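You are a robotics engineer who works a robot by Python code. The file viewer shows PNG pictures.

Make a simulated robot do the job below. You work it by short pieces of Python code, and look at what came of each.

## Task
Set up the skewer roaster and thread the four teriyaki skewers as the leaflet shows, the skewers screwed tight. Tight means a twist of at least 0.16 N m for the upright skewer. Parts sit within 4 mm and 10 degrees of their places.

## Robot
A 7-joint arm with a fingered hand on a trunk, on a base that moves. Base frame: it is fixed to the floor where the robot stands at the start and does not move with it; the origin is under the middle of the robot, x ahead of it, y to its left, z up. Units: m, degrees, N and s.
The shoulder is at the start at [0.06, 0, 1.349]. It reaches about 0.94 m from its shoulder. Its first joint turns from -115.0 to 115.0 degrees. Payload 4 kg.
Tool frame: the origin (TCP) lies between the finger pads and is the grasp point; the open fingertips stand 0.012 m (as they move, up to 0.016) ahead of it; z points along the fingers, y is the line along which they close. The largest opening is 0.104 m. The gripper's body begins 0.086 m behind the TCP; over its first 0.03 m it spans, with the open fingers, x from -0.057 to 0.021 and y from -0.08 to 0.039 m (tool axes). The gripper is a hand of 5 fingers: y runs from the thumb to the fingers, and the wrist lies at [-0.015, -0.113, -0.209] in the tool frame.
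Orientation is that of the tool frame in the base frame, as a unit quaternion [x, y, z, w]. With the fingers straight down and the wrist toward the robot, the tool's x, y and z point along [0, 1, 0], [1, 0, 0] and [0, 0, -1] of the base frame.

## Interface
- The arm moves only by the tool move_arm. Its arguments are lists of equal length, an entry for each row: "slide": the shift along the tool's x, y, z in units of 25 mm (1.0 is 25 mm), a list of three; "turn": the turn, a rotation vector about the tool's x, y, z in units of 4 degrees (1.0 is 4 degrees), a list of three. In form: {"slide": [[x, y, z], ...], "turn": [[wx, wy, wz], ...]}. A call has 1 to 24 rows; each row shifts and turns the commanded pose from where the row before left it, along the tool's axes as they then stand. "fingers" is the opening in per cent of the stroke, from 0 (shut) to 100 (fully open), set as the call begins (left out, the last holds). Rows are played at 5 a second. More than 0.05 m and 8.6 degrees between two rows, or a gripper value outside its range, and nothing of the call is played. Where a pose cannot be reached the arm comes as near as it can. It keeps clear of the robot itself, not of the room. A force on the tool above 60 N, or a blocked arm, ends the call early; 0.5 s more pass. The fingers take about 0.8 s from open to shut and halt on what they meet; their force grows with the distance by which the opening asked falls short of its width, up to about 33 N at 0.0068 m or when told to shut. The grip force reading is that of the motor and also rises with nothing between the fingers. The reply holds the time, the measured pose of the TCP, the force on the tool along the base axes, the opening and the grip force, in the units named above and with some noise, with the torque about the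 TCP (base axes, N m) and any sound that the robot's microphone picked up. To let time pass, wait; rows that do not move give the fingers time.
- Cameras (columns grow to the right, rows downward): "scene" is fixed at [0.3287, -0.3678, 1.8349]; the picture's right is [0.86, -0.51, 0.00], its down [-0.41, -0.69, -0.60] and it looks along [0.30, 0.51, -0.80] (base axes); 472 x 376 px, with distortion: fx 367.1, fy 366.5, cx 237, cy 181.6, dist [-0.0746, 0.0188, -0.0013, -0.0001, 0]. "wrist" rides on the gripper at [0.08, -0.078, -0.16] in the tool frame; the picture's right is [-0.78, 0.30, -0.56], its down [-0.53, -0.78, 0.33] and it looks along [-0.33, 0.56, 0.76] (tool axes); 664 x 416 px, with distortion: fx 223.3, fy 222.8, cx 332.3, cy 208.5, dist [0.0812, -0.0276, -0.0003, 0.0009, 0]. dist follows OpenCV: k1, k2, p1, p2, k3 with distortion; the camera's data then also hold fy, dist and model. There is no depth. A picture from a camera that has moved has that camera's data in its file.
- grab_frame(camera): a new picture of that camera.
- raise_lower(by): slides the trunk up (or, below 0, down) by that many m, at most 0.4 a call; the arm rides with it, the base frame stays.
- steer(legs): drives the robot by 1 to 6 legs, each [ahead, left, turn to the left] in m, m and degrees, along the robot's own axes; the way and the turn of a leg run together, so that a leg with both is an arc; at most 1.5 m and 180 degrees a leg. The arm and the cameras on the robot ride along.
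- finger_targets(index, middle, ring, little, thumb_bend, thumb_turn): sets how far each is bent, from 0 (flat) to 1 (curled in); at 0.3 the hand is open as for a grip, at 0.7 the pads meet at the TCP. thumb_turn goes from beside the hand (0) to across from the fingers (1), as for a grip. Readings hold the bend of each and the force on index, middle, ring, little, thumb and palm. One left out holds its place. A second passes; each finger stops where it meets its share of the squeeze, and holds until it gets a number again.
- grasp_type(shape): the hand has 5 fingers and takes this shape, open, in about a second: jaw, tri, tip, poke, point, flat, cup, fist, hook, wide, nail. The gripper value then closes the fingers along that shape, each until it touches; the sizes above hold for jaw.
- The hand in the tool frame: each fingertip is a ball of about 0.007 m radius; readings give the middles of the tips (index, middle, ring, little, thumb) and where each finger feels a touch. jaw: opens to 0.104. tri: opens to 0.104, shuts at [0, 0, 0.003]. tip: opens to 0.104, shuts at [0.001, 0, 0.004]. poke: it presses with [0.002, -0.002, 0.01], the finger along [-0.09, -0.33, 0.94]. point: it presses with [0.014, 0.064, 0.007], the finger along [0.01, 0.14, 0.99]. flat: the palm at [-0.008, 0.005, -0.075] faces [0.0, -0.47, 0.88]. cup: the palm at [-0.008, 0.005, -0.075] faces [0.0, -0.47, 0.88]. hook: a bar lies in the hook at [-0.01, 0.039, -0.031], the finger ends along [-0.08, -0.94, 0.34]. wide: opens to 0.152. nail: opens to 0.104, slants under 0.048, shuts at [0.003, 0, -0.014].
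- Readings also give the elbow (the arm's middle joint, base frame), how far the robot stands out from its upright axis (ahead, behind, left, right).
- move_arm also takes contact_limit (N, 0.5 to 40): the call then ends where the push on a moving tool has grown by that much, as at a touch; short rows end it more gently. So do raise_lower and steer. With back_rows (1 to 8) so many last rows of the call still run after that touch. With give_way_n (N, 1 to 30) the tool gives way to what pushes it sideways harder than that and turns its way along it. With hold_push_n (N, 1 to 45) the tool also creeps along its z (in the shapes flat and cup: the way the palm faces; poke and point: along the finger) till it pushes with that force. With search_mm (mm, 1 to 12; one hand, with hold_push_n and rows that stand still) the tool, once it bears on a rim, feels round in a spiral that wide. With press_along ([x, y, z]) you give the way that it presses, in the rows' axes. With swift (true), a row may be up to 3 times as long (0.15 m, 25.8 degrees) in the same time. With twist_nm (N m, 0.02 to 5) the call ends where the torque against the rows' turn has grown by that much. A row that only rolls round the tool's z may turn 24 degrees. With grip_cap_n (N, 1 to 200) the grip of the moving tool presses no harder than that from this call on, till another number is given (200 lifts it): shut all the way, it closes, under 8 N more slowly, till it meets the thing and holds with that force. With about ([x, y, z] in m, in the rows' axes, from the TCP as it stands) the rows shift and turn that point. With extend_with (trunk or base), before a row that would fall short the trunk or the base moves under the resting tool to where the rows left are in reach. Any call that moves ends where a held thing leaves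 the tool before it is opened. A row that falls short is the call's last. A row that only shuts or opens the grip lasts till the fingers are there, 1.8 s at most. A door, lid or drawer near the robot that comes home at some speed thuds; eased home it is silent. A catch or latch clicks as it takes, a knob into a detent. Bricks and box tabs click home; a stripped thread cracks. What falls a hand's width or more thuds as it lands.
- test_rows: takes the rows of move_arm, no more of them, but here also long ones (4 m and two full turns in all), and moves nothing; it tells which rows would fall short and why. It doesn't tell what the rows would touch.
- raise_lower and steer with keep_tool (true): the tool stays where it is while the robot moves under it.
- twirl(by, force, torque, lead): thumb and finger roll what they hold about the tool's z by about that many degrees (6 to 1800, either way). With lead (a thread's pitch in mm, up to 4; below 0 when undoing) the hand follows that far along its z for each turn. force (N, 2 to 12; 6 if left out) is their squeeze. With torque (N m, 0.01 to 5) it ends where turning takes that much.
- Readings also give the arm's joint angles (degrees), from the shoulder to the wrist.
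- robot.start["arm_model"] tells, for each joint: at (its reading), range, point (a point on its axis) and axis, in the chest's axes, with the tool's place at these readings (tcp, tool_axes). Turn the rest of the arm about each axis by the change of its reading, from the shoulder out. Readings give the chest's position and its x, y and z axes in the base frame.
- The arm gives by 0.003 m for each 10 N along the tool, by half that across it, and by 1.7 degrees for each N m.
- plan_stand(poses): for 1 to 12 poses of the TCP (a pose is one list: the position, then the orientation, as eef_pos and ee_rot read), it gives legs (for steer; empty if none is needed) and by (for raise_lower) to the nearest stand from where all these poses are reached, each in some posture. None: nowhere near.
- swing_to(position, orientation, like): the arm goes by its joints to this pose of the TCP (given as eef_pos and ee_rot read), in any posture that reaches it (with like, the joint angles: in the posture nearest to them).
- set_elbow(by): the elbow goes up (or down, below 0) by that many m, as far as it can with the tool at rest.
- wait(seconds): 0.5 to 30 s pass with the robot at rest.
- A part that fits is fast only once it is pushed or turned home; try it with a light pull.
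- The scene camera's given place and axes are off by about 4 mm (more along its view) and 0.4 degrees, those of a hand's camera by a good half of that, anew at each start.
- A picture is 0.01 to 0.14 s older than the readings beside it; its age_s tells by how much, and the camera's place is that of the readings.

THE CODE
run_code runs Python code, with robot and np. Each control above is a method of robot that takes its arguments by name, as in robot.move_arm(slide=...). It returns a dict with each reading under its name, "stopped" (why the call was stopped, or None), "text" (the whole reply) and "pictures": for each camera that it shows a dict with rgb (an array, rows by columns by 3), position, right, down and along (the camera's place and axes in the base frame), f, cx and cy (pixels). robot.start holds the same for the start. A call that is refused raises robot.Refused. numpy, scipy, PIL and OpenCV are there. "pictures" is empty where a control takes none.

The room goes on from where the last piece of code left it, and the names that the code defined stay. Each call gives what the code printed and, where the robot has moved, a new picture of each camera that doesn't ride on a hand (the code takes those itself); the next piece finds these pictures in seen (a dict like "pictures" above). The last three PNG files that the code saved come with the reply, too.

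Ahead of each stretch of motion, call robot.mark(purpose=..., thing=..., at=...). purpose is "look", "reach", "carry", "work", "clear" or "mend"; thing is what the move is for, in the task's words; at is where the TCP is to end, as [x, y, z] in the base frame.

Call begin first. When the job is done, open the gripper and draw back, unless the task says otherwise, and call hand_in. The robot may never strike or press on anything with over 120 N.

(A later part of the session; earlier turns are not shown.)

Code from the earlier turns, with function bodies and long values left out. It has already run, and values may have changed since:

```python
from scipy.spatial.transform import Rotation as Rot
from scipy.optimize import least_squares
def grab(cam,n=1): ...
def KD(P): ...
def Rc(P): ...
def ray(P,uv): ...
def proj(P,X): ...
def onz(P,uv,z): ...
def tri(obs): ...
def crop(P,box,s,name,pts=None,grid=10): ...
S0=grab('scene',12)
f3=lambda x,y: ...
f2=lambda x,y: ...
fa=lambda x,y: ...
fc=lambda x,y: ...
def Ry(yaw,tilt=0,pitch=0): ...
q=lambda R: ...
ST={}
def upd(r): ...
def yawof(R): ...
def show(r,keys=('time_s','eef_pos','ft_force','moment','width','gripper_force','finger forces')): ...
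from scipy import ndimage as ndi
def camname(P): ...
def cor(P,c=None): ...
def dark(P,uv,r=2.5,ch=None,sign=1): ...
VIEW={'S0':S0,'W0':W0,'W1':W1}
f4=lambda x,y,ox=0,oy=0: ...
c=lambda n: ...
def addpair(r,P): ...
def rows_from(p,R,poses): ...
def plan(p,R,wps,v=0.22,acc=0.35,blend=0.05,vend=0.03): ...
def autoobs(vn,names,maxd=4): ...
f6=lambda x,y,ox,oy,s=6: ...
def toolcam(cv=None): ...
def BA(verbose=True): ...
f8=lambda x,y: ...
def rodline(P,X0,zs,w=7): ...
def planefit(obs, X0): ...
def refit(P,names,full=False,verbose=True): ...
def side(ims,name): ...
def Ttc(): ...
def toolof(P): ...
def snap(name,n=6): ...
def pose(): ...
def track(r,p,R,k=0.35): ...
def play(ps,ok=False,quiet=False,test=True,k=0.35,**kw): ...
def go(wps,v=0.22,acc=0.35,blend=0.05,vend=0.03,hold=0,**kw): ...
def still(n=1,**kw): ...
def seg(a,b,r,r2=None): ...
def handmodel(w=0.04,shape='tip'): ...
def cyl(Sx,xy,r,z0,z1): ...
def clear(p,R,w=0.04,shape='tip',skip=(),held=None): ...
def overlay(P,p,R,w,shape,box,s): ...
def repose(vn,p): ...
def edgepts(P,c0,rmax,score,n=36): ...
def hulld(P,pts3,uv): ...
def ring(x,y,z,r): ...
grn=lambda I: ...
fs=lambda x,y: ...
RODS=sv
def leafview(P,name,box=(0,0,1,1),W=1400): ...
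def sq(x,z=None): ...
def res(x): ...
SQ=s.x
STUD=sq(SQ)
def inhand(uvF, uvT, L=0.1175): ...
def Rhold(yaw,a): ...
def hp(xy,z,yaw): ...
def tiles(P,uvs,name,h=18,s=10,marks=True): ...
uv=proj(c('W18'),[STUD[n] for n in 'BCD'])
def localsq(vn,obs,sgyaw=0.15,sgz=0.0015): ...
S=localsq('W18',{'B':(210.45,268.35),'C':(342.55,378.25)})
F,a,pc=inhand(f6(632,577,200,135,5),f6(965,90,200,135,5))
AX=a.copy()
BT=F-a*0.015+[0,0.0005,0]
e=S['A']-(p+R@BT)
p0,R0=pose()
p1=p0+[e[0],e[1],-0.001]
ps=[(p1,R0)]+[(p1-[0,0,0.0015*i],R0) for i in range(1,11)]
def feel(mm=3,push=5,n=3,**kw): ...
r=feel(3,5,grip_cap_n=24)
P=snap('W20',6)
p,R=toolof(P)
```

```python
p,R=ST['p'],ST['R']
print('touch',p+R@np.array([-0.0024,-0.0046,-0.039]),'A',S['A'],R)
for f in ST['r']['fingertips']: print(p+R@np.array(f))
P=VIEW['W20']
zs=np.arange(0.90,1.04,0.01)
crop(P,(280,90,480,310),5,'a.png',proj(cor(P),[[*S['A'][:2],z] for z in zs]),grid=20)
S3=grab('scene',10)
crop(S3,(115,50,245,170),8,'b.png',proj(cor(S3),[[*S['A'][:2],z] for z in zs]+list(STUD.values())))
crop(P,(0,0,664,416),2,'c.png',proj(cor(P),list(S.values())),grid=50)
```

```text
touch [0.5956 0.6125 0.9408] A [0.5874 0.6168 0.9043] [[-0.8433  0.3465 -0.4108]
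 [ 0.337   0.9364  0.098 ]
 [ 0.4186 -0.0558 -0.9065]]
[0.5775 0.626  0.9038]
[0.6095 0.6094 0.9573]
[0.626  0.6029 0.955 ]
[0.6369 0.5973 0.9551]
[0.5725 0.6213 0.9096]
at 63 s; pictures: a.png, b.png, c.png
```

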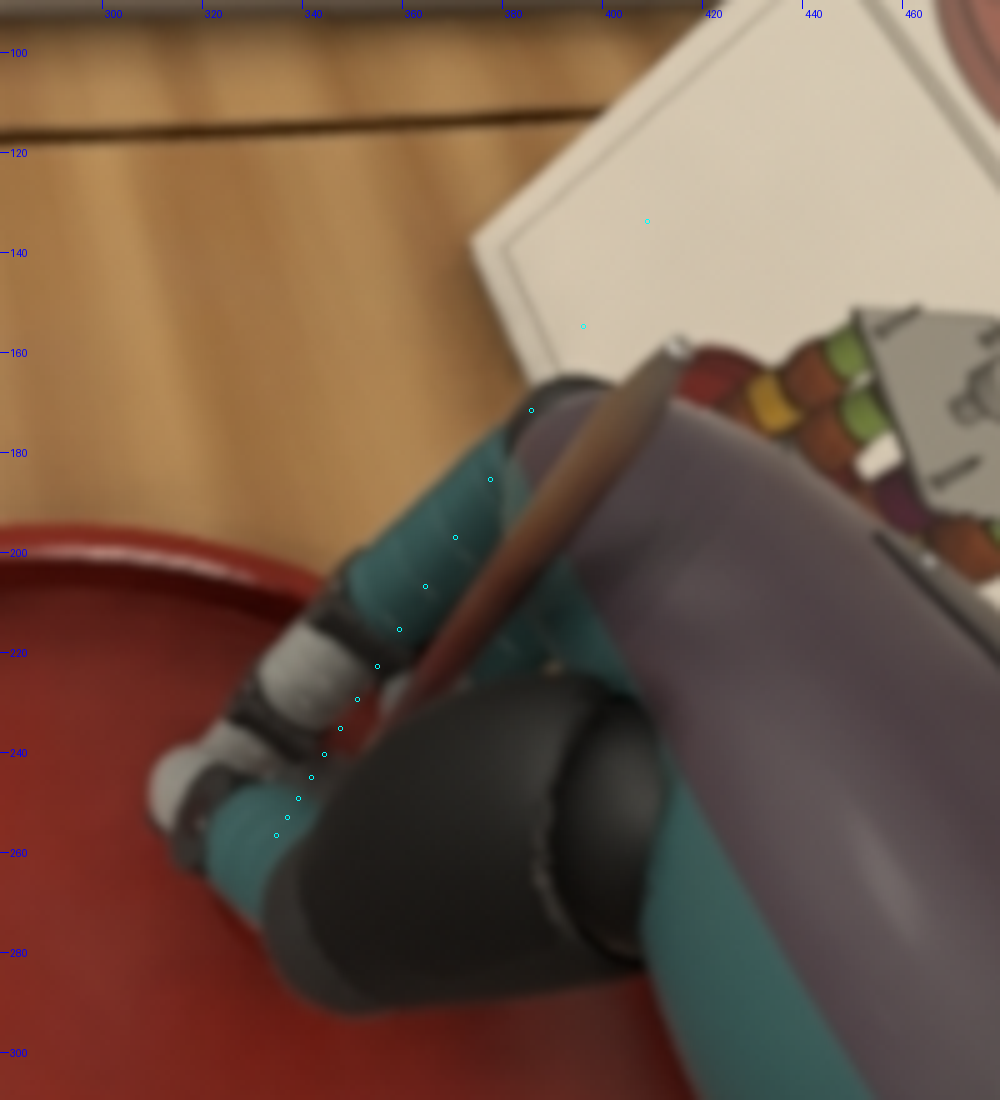

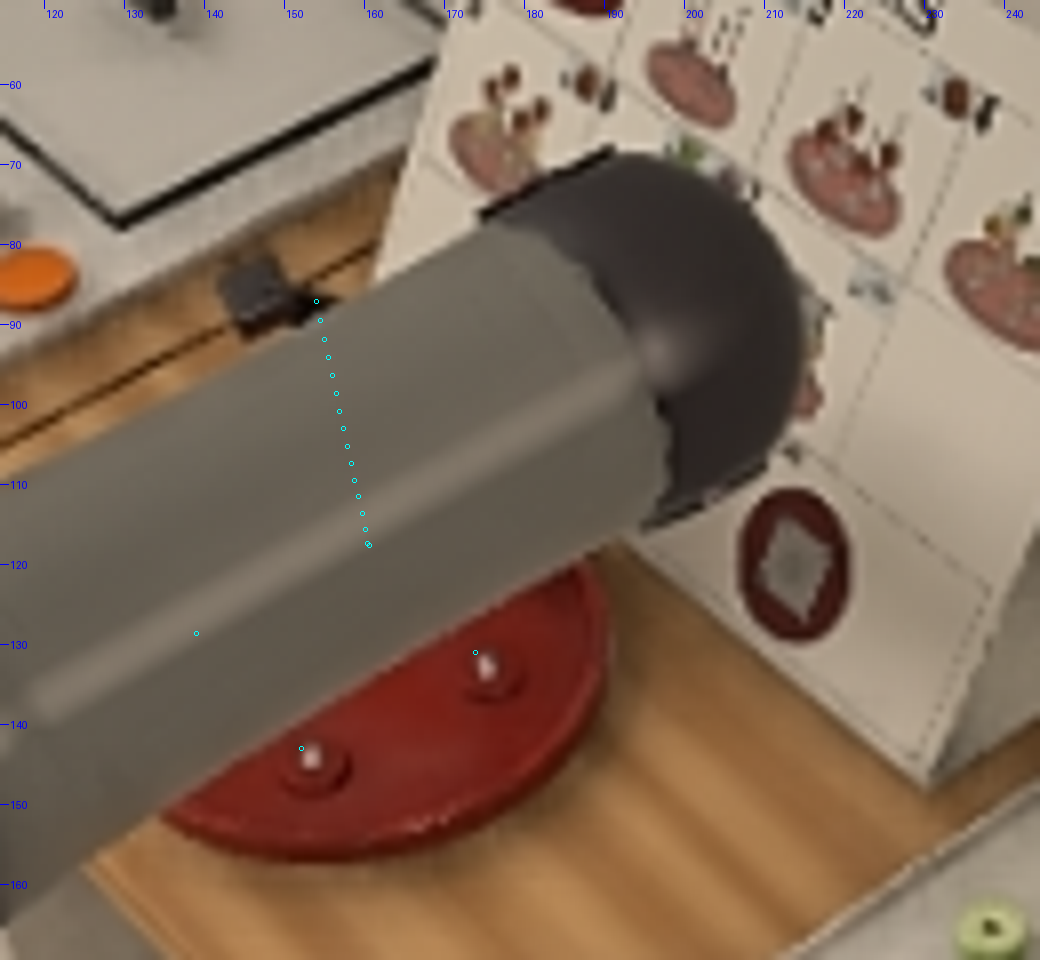

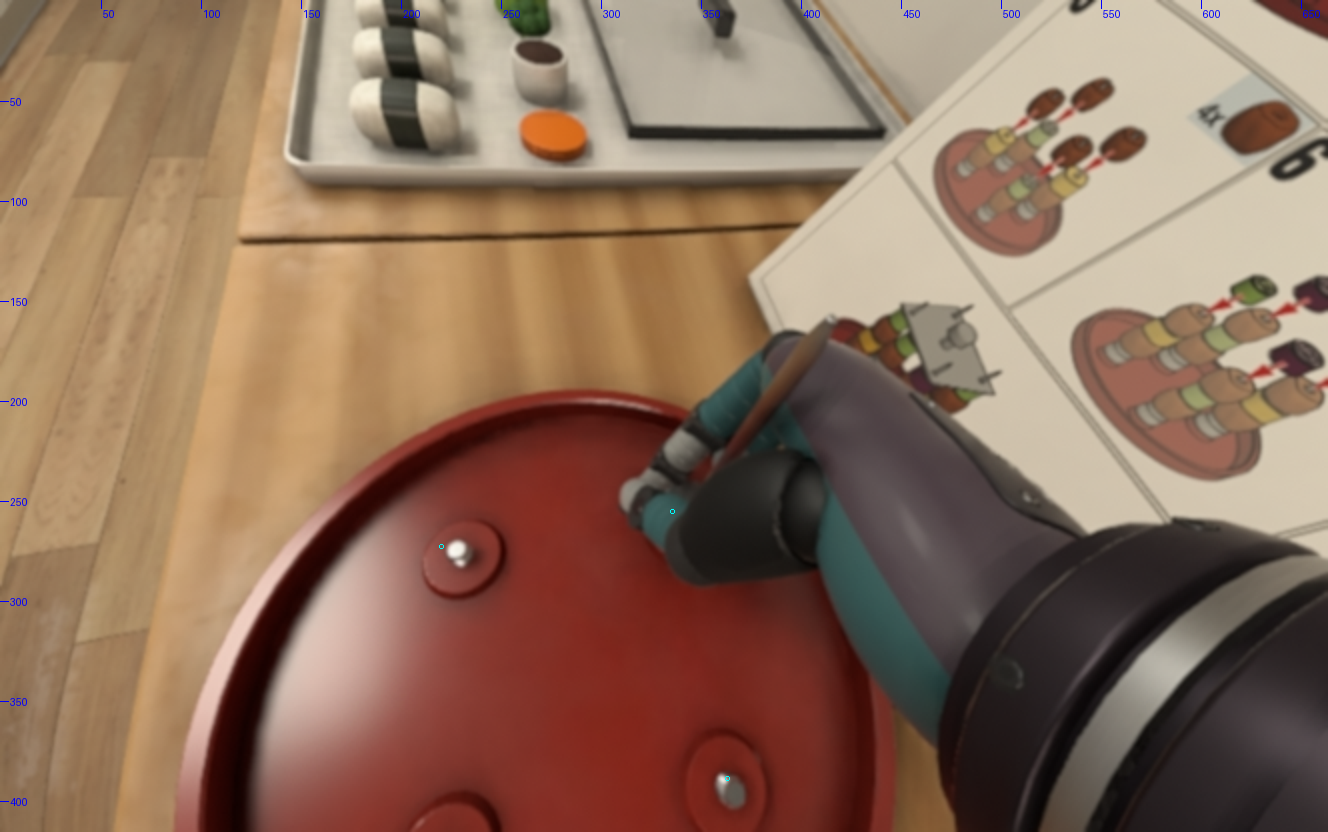

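```python
tiles(VIEW['W20'],[f2(456,550),f2(733,793)],'a.png',h=22)
print()
SQ0=SQ.copy()
S=localsq('W20',{'B':f2(456.5,550),'C':f2(733.5,793)},sgyaw=3);print(S)
for z in (1.025,1.03,1.035): print(onz(c('W20'),f6(678,347,280,90,5),z))
print('rod at touch',p+R@np.array([0.0001,-0.0046,-0.039]))
zs=np.arange(0.90,1.04,0.01)
crop(VIEW['W20'],(280,90,480,310),5,'b.png',proj(c('W20'),[[*S['A'][:2],z] for z in zs]),grid=20)
```

```text
(206, 253) (344, 374) 
[0.5539 0.5629 7.2469 0.9021] [-0.1 -0.1  0.1  0.  -0.6 -0.4]
{'A': array([0.5927, 0.613 , 0.9021]), 'B': array([0.5037, 0.6017, 0.9021]), 'C': array([0.604 , 0.5241, 0.9021]), 'D': array([0.5151, 0.5128, 0.9021])}
[0.5982 0.6201 1.025 ]
[0.5946 0.6154 1.03  ]
[0.5909 0.6107 1.035 ]
rod at touch [0.5934 0.6133 0.9419]
at 63 s; pictures: a.png, b.png
```

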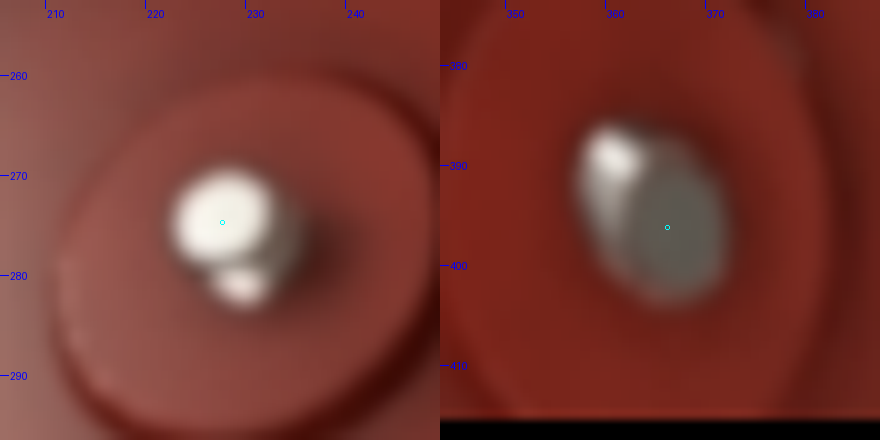

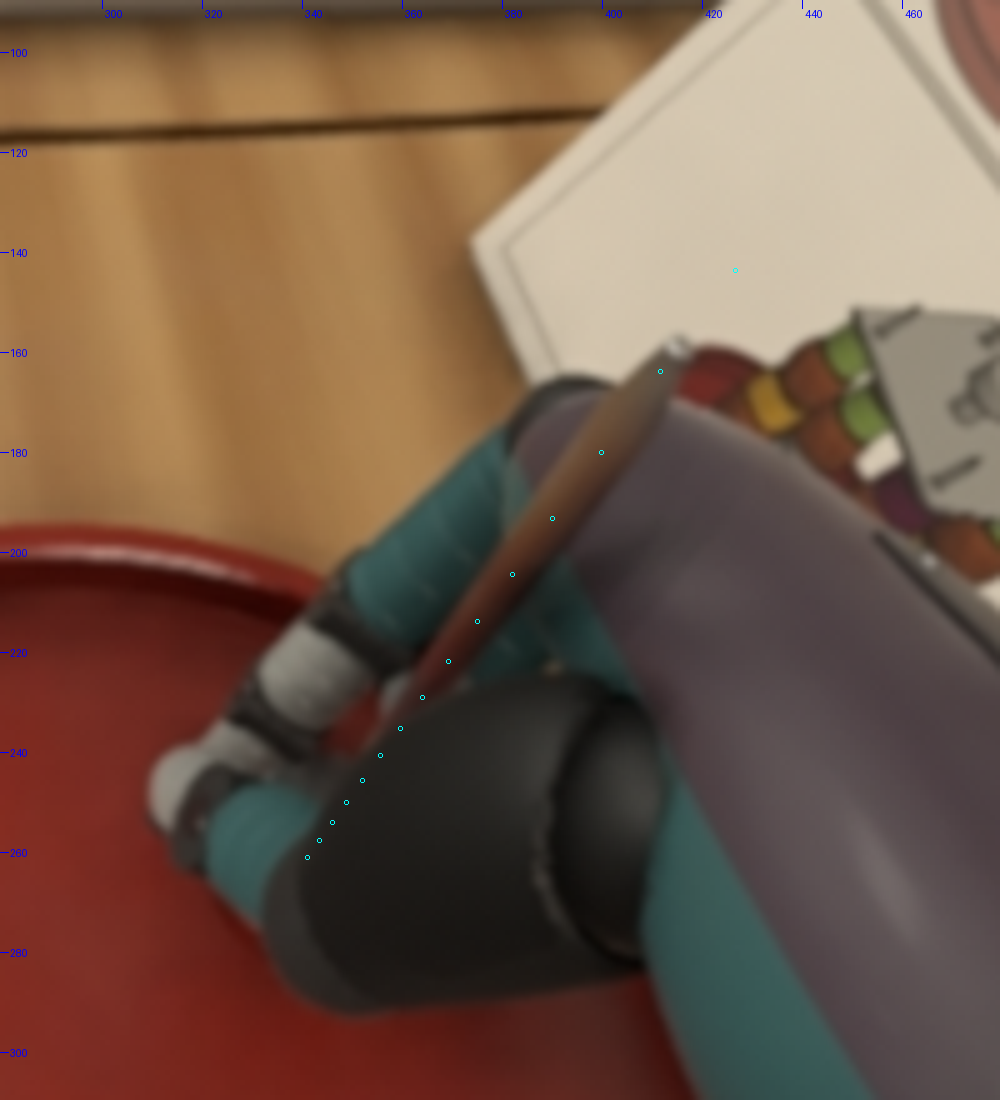

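```python
SQ=np.array([0.5539,0.5629,7.25,0.9025,0.0896]);STUD=sq(SQ)
p,R=pose()
robot.mark(purpose='mend',thing='skewer',at=[0.593,0.613,1.012])
piv=np.array([0.004,0,0.002]);c0=p+R@piv
R1=R@Rot.from_euler('y',7,degrees=True).as_matrix();p1=c0-R1@piv
xh=R[:,0]*[1,1,0];xh/=np.linalg.norm(xh)
r=go([(p1+[0,0,0.003],R1,0.002),(p1+[0,0,0.032]+xh*0.002,R1)],v=0.06,acc=0.12,ok=True);print(r['fingertips'],r.get('touch'))
P=snap('W21',6)
crop(P,(280,110,460,320),5,'b.png',proj(cor(P),[[*STUD['A'][:2],z] for z in (0.891,0.9,0.915,1.033)]),grid=20)
```

```text
{'time_s': 64.0, 'eef_pos': [0.5798, 0.6216, 0.9261], 'ft_force': [0.2, 0.2, 0.4], 'moment': [-0.01, 0.01, 0.0], 'width': 0.0001, 'gripper_force': 24.0, 'finger forces': [0.1, 0.1, 0.0, 0.0, 0.0, 0.0]} yaw 69.8 zax [-0.507  0.137 -0.851] stopped stopped in row 4: the held thing left the tool; the commanded pose is now the measured one
[[0.0017, 0.0056, 0.0038], [-0.0088, -0.0037, -0.0493], [-0.0245, -0.0074, -0.0584], [-0.0358, -0.0079, -0.064], [0.0022, -0.0036, 0.0023]] None
at 66 s; pictures: scene, b.png
```

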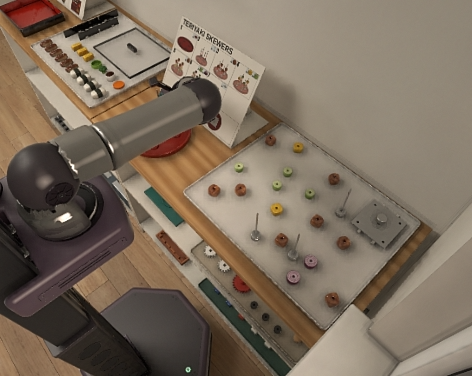

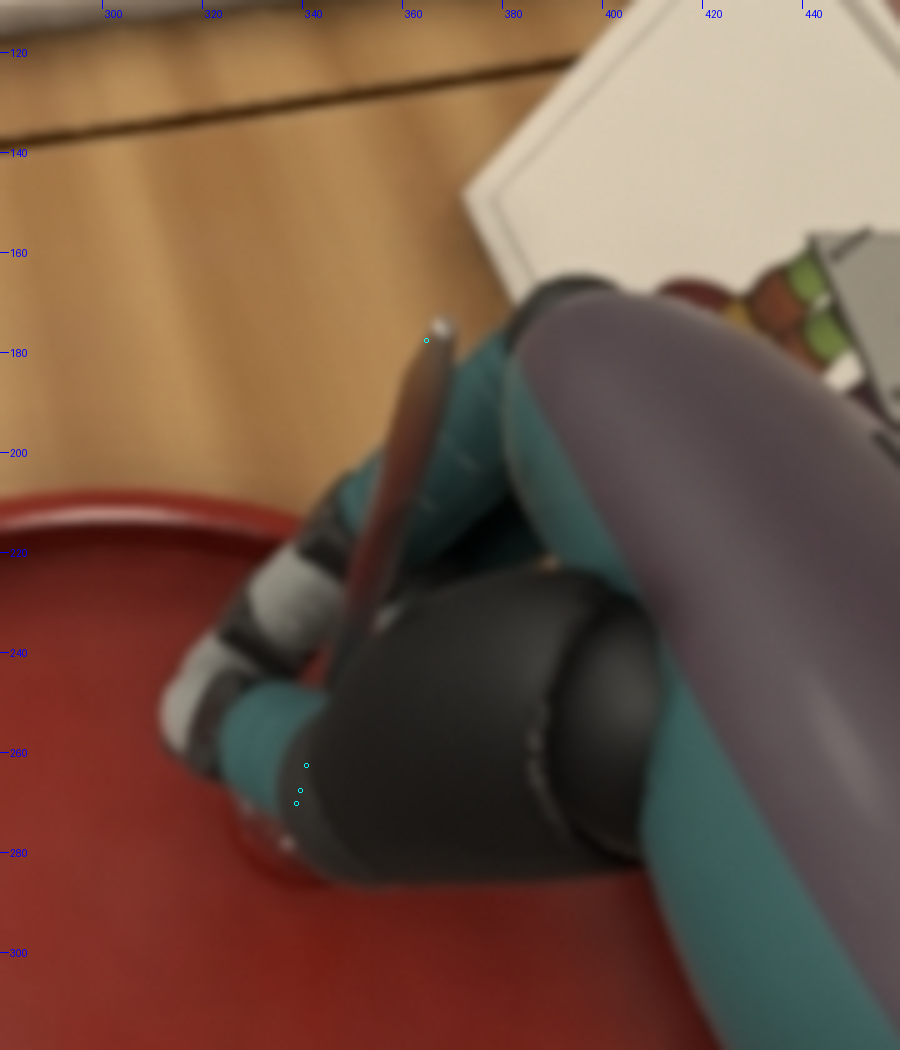

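```python
p,R=pose();A=STUD['A'][:2]
print(tri([(c('W20'),f6(678,347,280,90,5)),(c('W21'),f6(440,327,280,110,5))]))
R2=Ry(50,0);PINR=np.array([0.0007,-0.0003,0.0035])
r=go([([A[0]-0.004,A[1]+0.002,0.96],R),([*A,0.995],Ry(58,18)),(np.array([*A,1.012])-R2@PINR,R2)],v=0.1,acc=0.2,blend=0.02,fingers=20,hold=1);print(r['fingertips'],r.get('touch'))
P=snap('W22',8);p,R=toolof(P)
pts=proj(cor(P),[[*A,z] for z in (0.891,0.9,0.915,1.012,1.033)]+[p+R@np.array(f) for f in r['fingertips']]+[STUD[n] for n in 'BCD'])
crop(P,(200,190,400,360),6,'a.png',pts,grid=20)
leafview(P,'leaf.png')
```

```text
(array([0.5952, 0.6168, 1.0293]), [0.0005164547095868271, 0.0005164547095868192])
{'time_s': 70.5, 'eef_pos': [0.5928, 0.6121, 1.013], 'ft_force': [-1.0, 0.3, 0.0], 'moment': [-0.01, 0.01, 0.0], 'width': 0.0181, 'gripper_force': 0.0, 'finger forces': [0.0, 0.0, 0.0, 0.0, 0.1, 0.0]} yaw 49.9 zax [ 0.003  0.001 -1.   ] stopped None
[[0.0002, 0.0176, 0.0037], [-0.0087, -0.004, -0.0466], [-0.0254, -0.0069, -0.0552], [-0.0364, -0.009, -0.0619], [0.0006, -0.018, 0.0035]] None
at 70 s; pictures: scene, a.png, leaf.png
```

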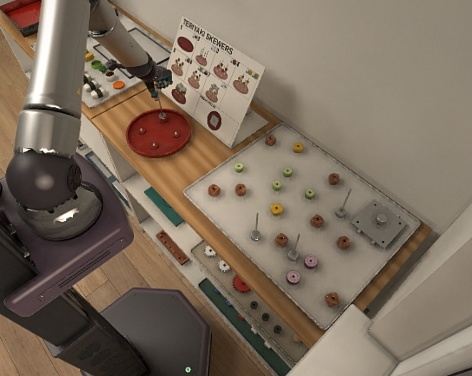

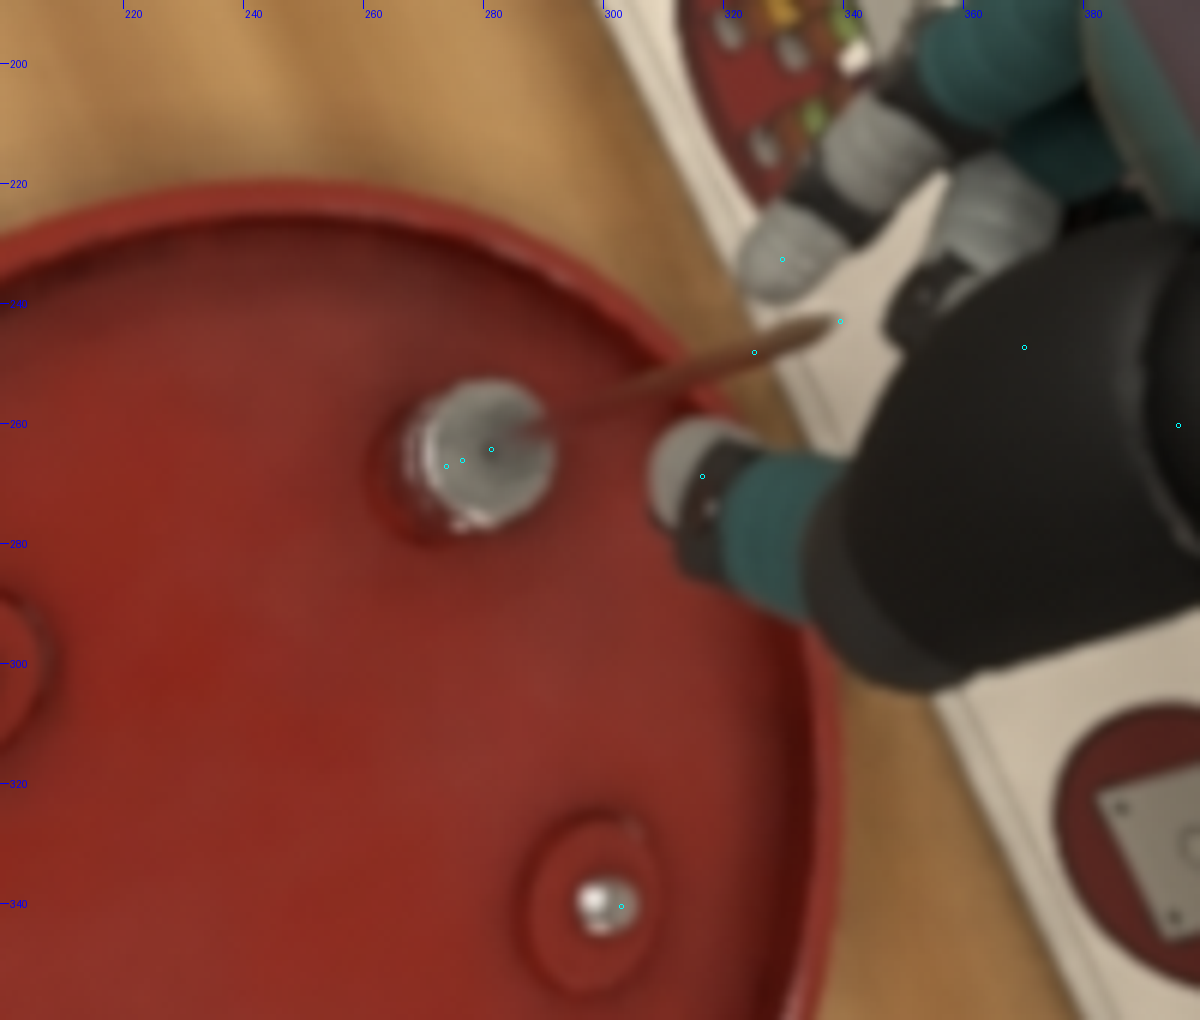

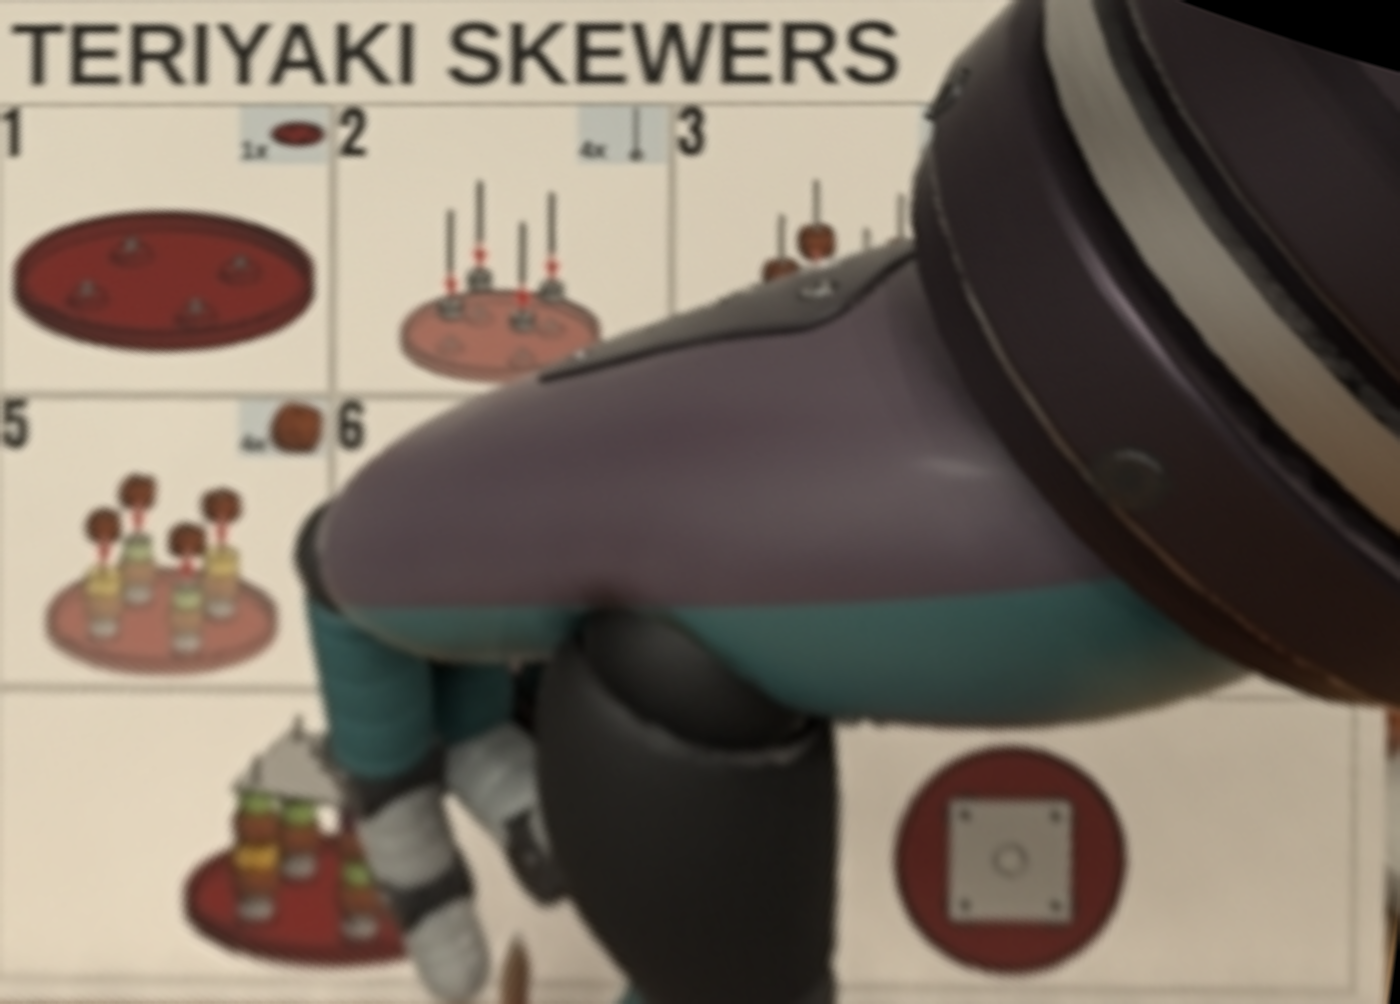

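```python
robot.mark(purpose='work',thing='skewer',at=[0.593,0.612,1.005])
r=robot.twirl(by=360,force=5,lead=1.5);track(r,*pose(),k=1);print(r['text'])
P=snap('W23',8);p,R=toolof(P)
pts=proj(cor(P),[[*A,z] for z in (0.891,0.9,0.915,1.012,1.033)]+[p+R@np.array(f) for f in r['fingertips']]+[STUD[n] for n in 'BCD'])
crop(P,(200,190,400,360),6,'a.png',pts,grid=20)
```

```text
time_s: 77.5
eef_pos: [0.593, 0.6118, 1.013]
ee_rot: [0.343, 0.939, 0.001, 0.001]
ft_force: [-1.0, 0.2, 0.4]
mean force: [0.65, 1.12, 0.03]
moment: [0.03, -0.01, 0.02]
width: 0.0112
gripper_force: 0.0
shape: tip
bend: [0.65, 0.94, 0.96, 0.97, 0.65, 1.0]
finger forces: [0.1, 0.1, 0.0, 0.1, 0.0, 0.1]
fingertips: [[0.0016, 0.0127, 0.0034], [-0.008, -0.0041, -0.0491], [-0.0251, -0.0074, -0.0557], [-0.0358, -0.0082, -0.0627], [0.0018, -0.0125, 0.0015]]
joint angles: [-44.2, 60.9, -3.9, 86.3, -0.8, -4.3, 6.3]
elbow: [0.4059, 0.3695, 1.5187]
trunk travel left (down, up): [-0.927, 0.063]
robot x, y, heading: [0.1746, 0.0998, 11.9]
stands out: [0.57, 0.276, 0.454, 0.276]
chest position: [0.1762, 0.1053, 1.3472]
chest axes: [[0.9784, 0.2067, -0.0015], [-0.2067, 0.9784, -0.0021], [0.001, 0.0023, 1.0]]
fingers rolled: 234.0
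strokes: 2
stopped: it turns too hard, or the strokes slip, at about 0.02 N m
at 77 s; pictures: scene, a.png
```

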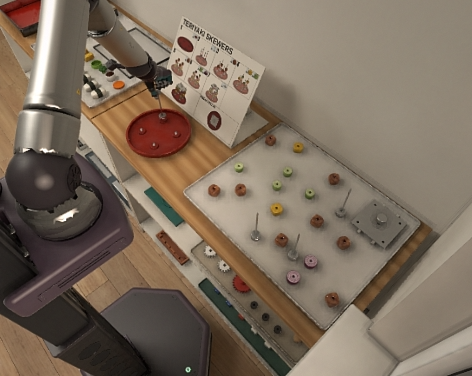

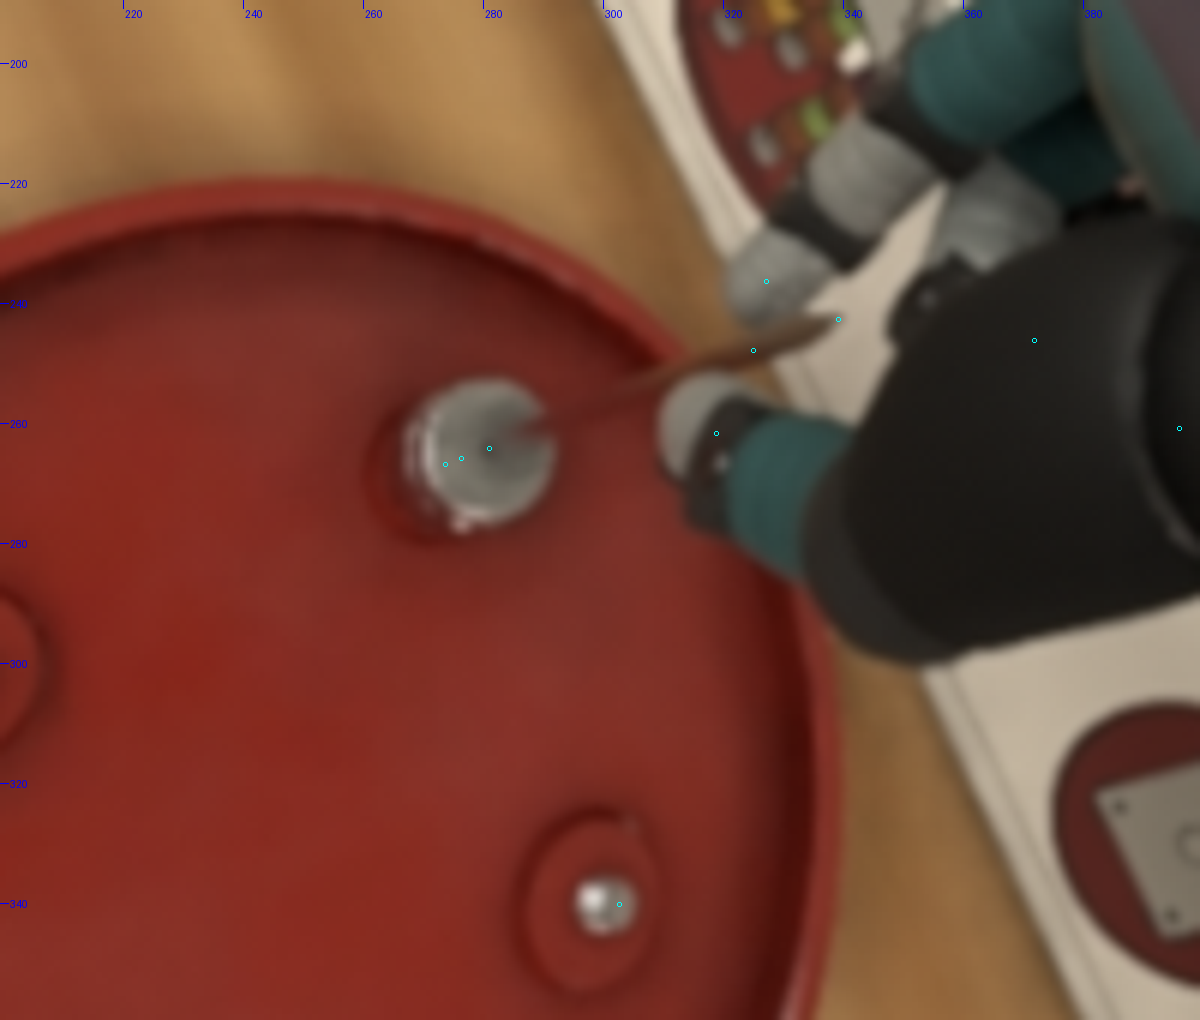

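```python
def shift(P1,P2,box,mask=None):
    a=P1['rgb'].astype(np.float32).mean(2);b=P2['rgb'].astype(np.float32).mean(2)
    Y,Xg=np.mgrid[box[1]:box[3],box[0]:box[2]];A_=a[Y,Xg].ravel();bs=ndi.spline_filter(b)
    s=least_squares(lambda x:(ndi.map_coordinates(bs,[Y.ravel()+x[1],Xg.ravel()+x[0]],prefilter=False)*x[2]+x[3]-A_),[0.01,0.01,1,0],loss='soft_l1',f_scale=3)
    return s.x[:2].round(2)
for n,b in dict(studC=(290,330,310,350),rim=(240,212,275,232),foot=(272,250,296,272),tip=(331,238,345,249),leaf=(315,190,335,215)).items(): print(n,shift(VIEW['W22'],VIEW['W23'],b))
side([crop(VIEW[v],(255,225,350,290),7,None) for v in('W22','W23')],'a.png')
```

```text
studC [-0.18 -0.13]
rim [ 0.11 -0.15]
foot [-0.12 -0.17]
tip [ 0.43 -0.3 ]
leaf [-0.15 -0.24]
at 77 s; pictures: a.png
```

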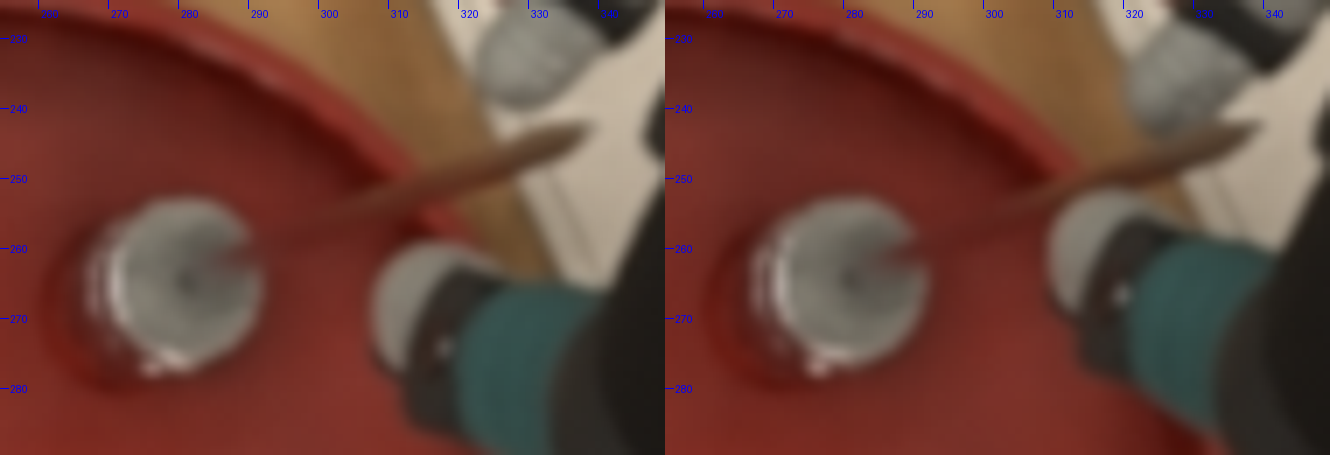

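```python
r=robot.twirl(by=360,force=11,lead=1.5);track(r,*pose(),k=1);print(r['text'])
P=snap('W24',8);p,R=toolof(P)
for n,b in dict(studC=(290,330,310,350),rim=(240,212,275,232),foot=(272,250,296,272),tip=(331,238,345,249),leaf=(315,190,335,215)).items(): print(n,shift(VIEW['W23'],VIEW['W24'],b))
side([crop(VIEW[v],(255,225,350,290),7,None,proj(c(v),[[*A,z] for z in (0.891,0.9,0.915,1.033)])) for v in('W23','W24')],'a.png')
```

```text
time_s: 108.0
eef_pos: [0.5901, 0.6153, 1.0144]
ee_rot: [0.091, 0.996, 0.002, -0.001]
ft_force: [0.3, -0.8, -0.3]
mean force: [0.1, 0.2, -0.02]
moment: [0.0, -0.02, 0.0]
width: 0.0001
gripper_force: 11.0
shape: tip
bend: [0.71, 0.99, 1.0, 1.0, 0.7, 1.0]
finger forces: [0.1, 0.1, 0.0, 0.1, 0.0, 0.0]
fingertips: [[0.0047, -0.0023, 0.0028], [-0.0088, -0.0036, -0.0558], [-0.0255, -0.005, -0.0634], [-0.0359, -0.0061, -0.0689], [-0.0047, -0.0003, 0.001]]
joint angles: [-14.7, 68.7, 32.8, 80.6, -31.6, 7.5, -16.8]
elbow: [0.5249, 0.2601, 1.4742]
trunk travel left (down, up): [-0.927, 0.063]
robot x, y, heading: [0.1746, 0.0999, 11.9]
stands out: [0.579, 0.276, 0.461, 0.276]
chest position: [0.1776, 0.106, 1.3468]
chest axes: [[0.9784, 0.2069, -0.0019], [-0.2069, 0.9784, -0.0016], [0.0015, 0.002, 1.0]]
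fingers rolled: 261.0
strokes: 5
stopped: the grip shut on nothing
studC [-4.63 -3.55]
rim [-8.59 -0.51]
foot [ 1.   -0.53]
tip [-0.6   3.43]
leaf [ -1.67 -12.46]
at 110 s; pictures: scene, a.png
```

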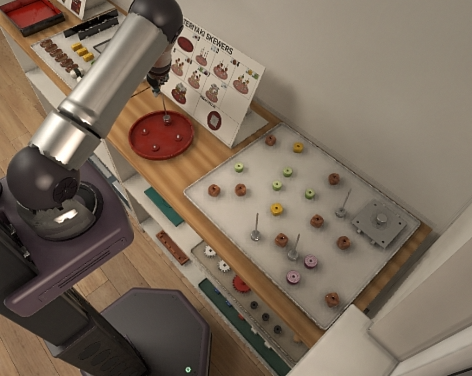

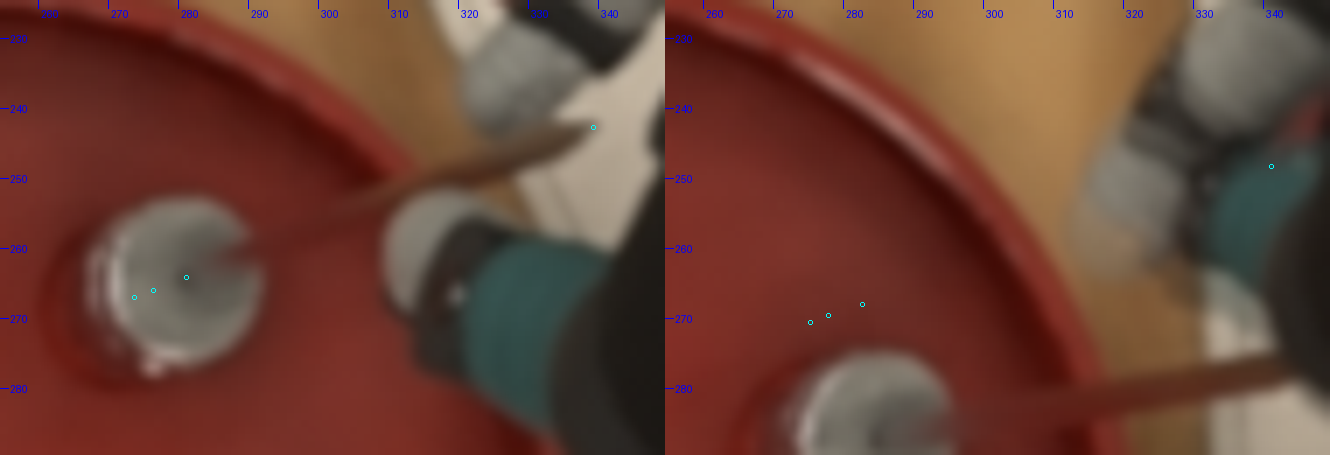

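```python
P=snap('W25',8);p,R=toolof(P)
crop(P,(120,170,460,416),4,'a.png',proj(cor(P),list(STUD.values())),grid=20)
S4=grab('scene',10);VIEW['S4']=S4
side([crop(S0,(118,70,208,170),7,None),crop(S4,(118,70,208,170),7,None)],'b.png')
```

```text
at 110 s; pictures: a.png, b.png
```

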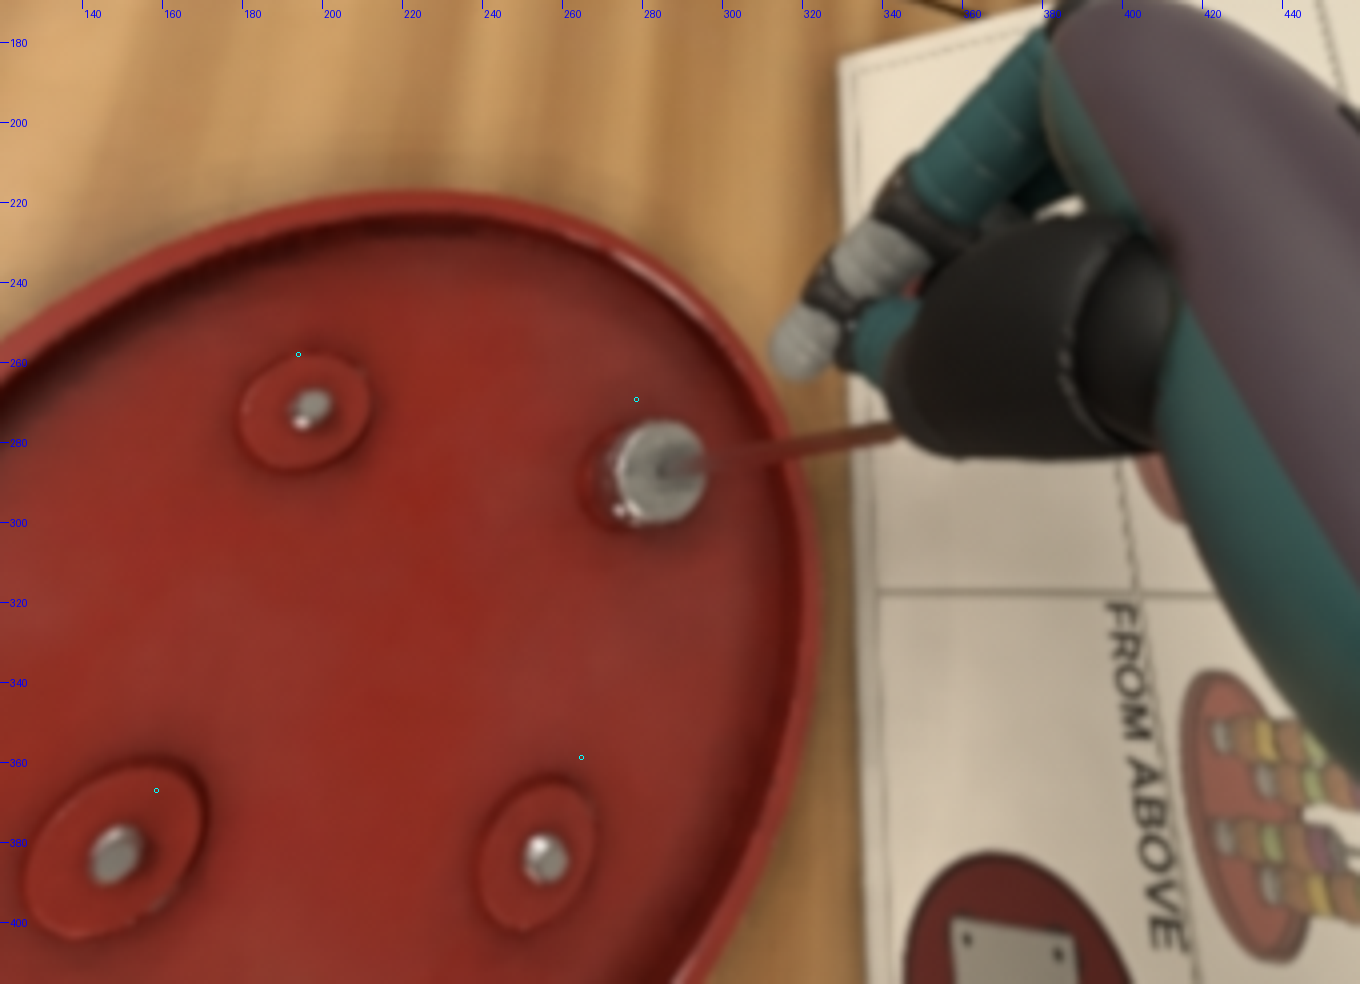

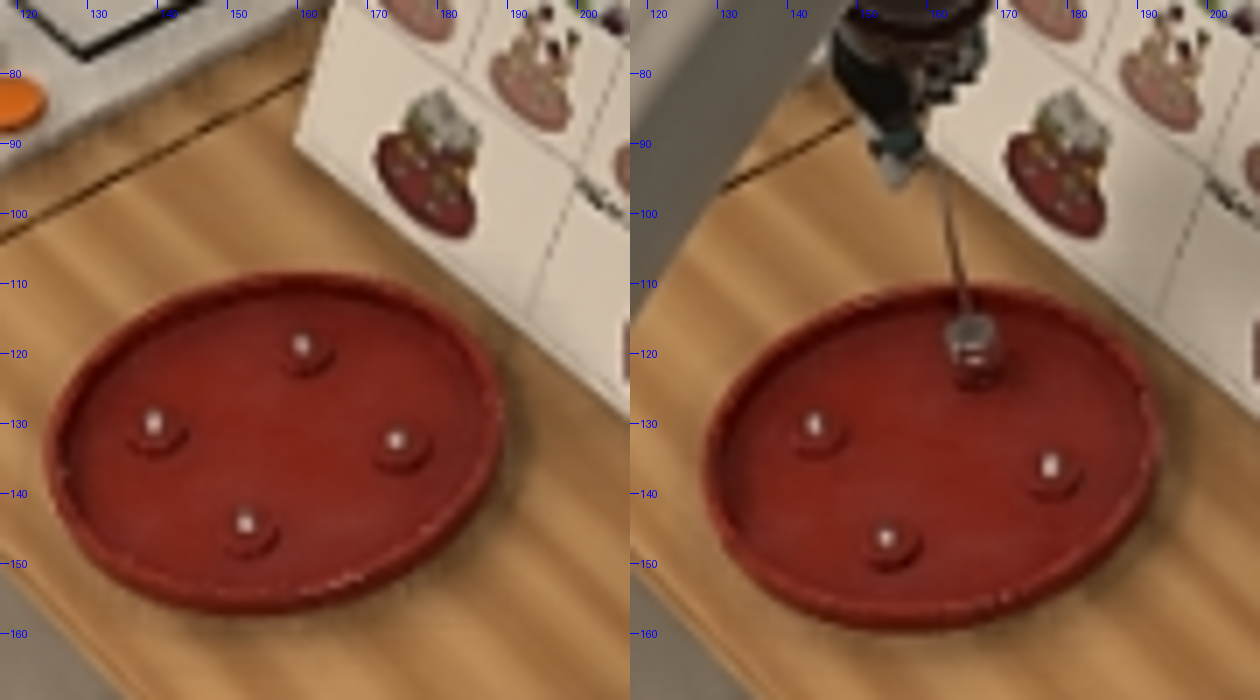

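```python
S=localsq('W25',{'B':f4(315,405,120,170),'C':f4(549,863,120,170),'D':f4(113,860,120,170)},sgyaw=30,sgz=0.003);print(S)
p,R=toolof(VIEW['W25'])
print('rod in tool',R.T@(np.array([*S['A'][:2],1.033])-p))
uv=f4(661,471,120,170);zs=np.arange(.9,.925,.0005);e=[np.linalg.norm(proj(c('W25'),[*S['A'][:2],z])[0]-uv) for z in zs];print('foot top z',zs[np.argmin(e)],min(e),onz(c('W25'),uv,0.915))
print(ST['r']['fingertips'])
```

```text
[0.5573 0.5469 0.9216 0.9025] [-1.2 -0.1  0.4  1.1  0.7 -0.9 -0.2  0. ]
{'A': array([0.6014, 0.5924, 0.9025]), 'B': array([0.5118, 0.5909, 0.9025]), 'C': array([0.6028, 0.5028, 0.9025]), 'D': array([0.5132, 0.5013, 0.9025])}
rod in tool [-0.0152 -0.0204 -0.0187]
foot top z 0.9154999999999983 0.4643517434011907 [0.6012 0.5929 0.915 ]
[[0.0047, -0.0023, 0.0028], [-0.0088, -0.0036, -0.0558], [-0.0255, -0.005, -0.0634], [-0.0359, -0.0061, -0.0689], [-0.0047, -0.0003, 0.001]]
at 110 s; pictures: none, as the robot has not moved
```

```python
SQ=np.array([0.5573,0.5469,0.92,0.9025,0.0896]);STUD=sq(SQ);A=STUD['A'][:2]
RODS['A']=(A,0.9,1.033)
print([(y,clear(np.array([*A,0.911]),Ry(y,24),w=0.04,skip=('A',))[:2]) for y in (120,110,100,90,80,60)])
PIN=np.array([0.0005,-0.0005,0.0035])
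def fp(xy,z,yaw,tilt=24,pin=None):
    R=Ry(yaw,tilt);return np.array([xy[0],xy[1],z])-R@(PIN if pin is None else pin),R
p,R=pose()
robot.mark(purpose='mend',thing='skewer',at=[0.601,0.592,0.911])
r=go([(p+R@np.array([0.004,0.002,-0.038]),R)],v=0.1,acc=0.25,vend=0.06,ok=True)
if r['stopped']: r=go([(p+R@np.array([0.004,0.002,-0.038]),R)],v=0.1,acc=0.25)
p,R=pose()
ps=plan(p,R,[fp(A,1.046,92,14)+(0.012,),fp(A,1.0,100,24),fp(A,0.926,100,24)],v=0.14,acc=0.25)
print([clear(a,b,0.042,skip=('Af',))[0] for a,b in ps])
play(ps+[fp(A,0.908,y) for y in range(100,-100,-30)],test='only')
```

```text
[(120, [(20, 'leaflet'), (155, 'wallB')]), (110, [(32, 'leaflet'), (170, 'wallB')]), (100, [(31, 'leaflet'), (189, 'wallB')]), (90, [(27, 'leaflet'), (211, 'wallB')]), (80, [(25, 'leaflet'), (213, 'g1')]), (60, [(27, 'leaflet'), (210, 'g1')])]
{'time_s': 111.3, 'eef_pos': [0.5867, 0.6175, 1.0521], 'ft_force': [0.6, -0.6, 0.3], 'moment': [0.02, -0.02, 0.01], 'width': 0.0001, 'gripper_force': 24.6, 'finger forces': [0.1, 0.1, 0.0, 0.1, 0.0, 0.0]} yaw 79.4 zax [-0.001  0.006 -1.   ] stopped None
[(15, 'A'), (14, 'A'), (17, 'A'), (16, 'A'), (10, 'A'), (10, 'A'), (10, 'A'), (10, 'A'), (10, 'A')]
16 every row is in reach
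fingertips at the last pose, as now bent (base frame): [[0.602, 0.597, 0.912], [0.572, 0.592, 0.951], [0.553, 0.592, 0.952], [0.54, 0.59, 0.953], [0.593, 0.59, 0.907]]
at 112 s; pictures: scene
```

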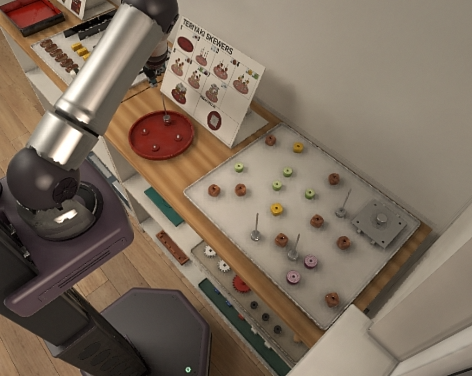

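```python
r=play(ps,fingers=40);print(r['fingertips'],r['elbow'])
P=snap('W26',6);p,R=toolof(P)
pts=proj(cor(P),[[*A,z] for z in (0.891,0.9005,0.9155,1.033)]+[p+R@np.array(f) for f in r['fingertips']]+[STUD[n] for n in 'BCD'])
crop(P,(130,140,400,416),4,'a.png',pts,grid=20)
```

```text
{'time_s': 116.2, 'eef_pos': [0.6045, 0.5934, 0.9312], 'ft_force': [-0.3, 0.1, -0.5], 'moment': [-0.05, -0.02, -0.02], 'width': 0.0419, 'gripper_force': 0.1, 'finger forces': [0.0, 0.0, 0.0, 0.0, 0.0, 0.0]} yaw 99.7 zax [-0.398 -0.075 -0.914] stopped None
[[0.0, 0.0281, 0.0032], [-0.0086, -0.0038, -0.047], [-0.0251, -0.0072, -0.0561], [-0.0367, -0.0066, -0.0618], [0.0001, -0.0289, 0.0032]] [0.553, 0.2319, 1.2795]
at 116 s; pictures: scene, a.png
```

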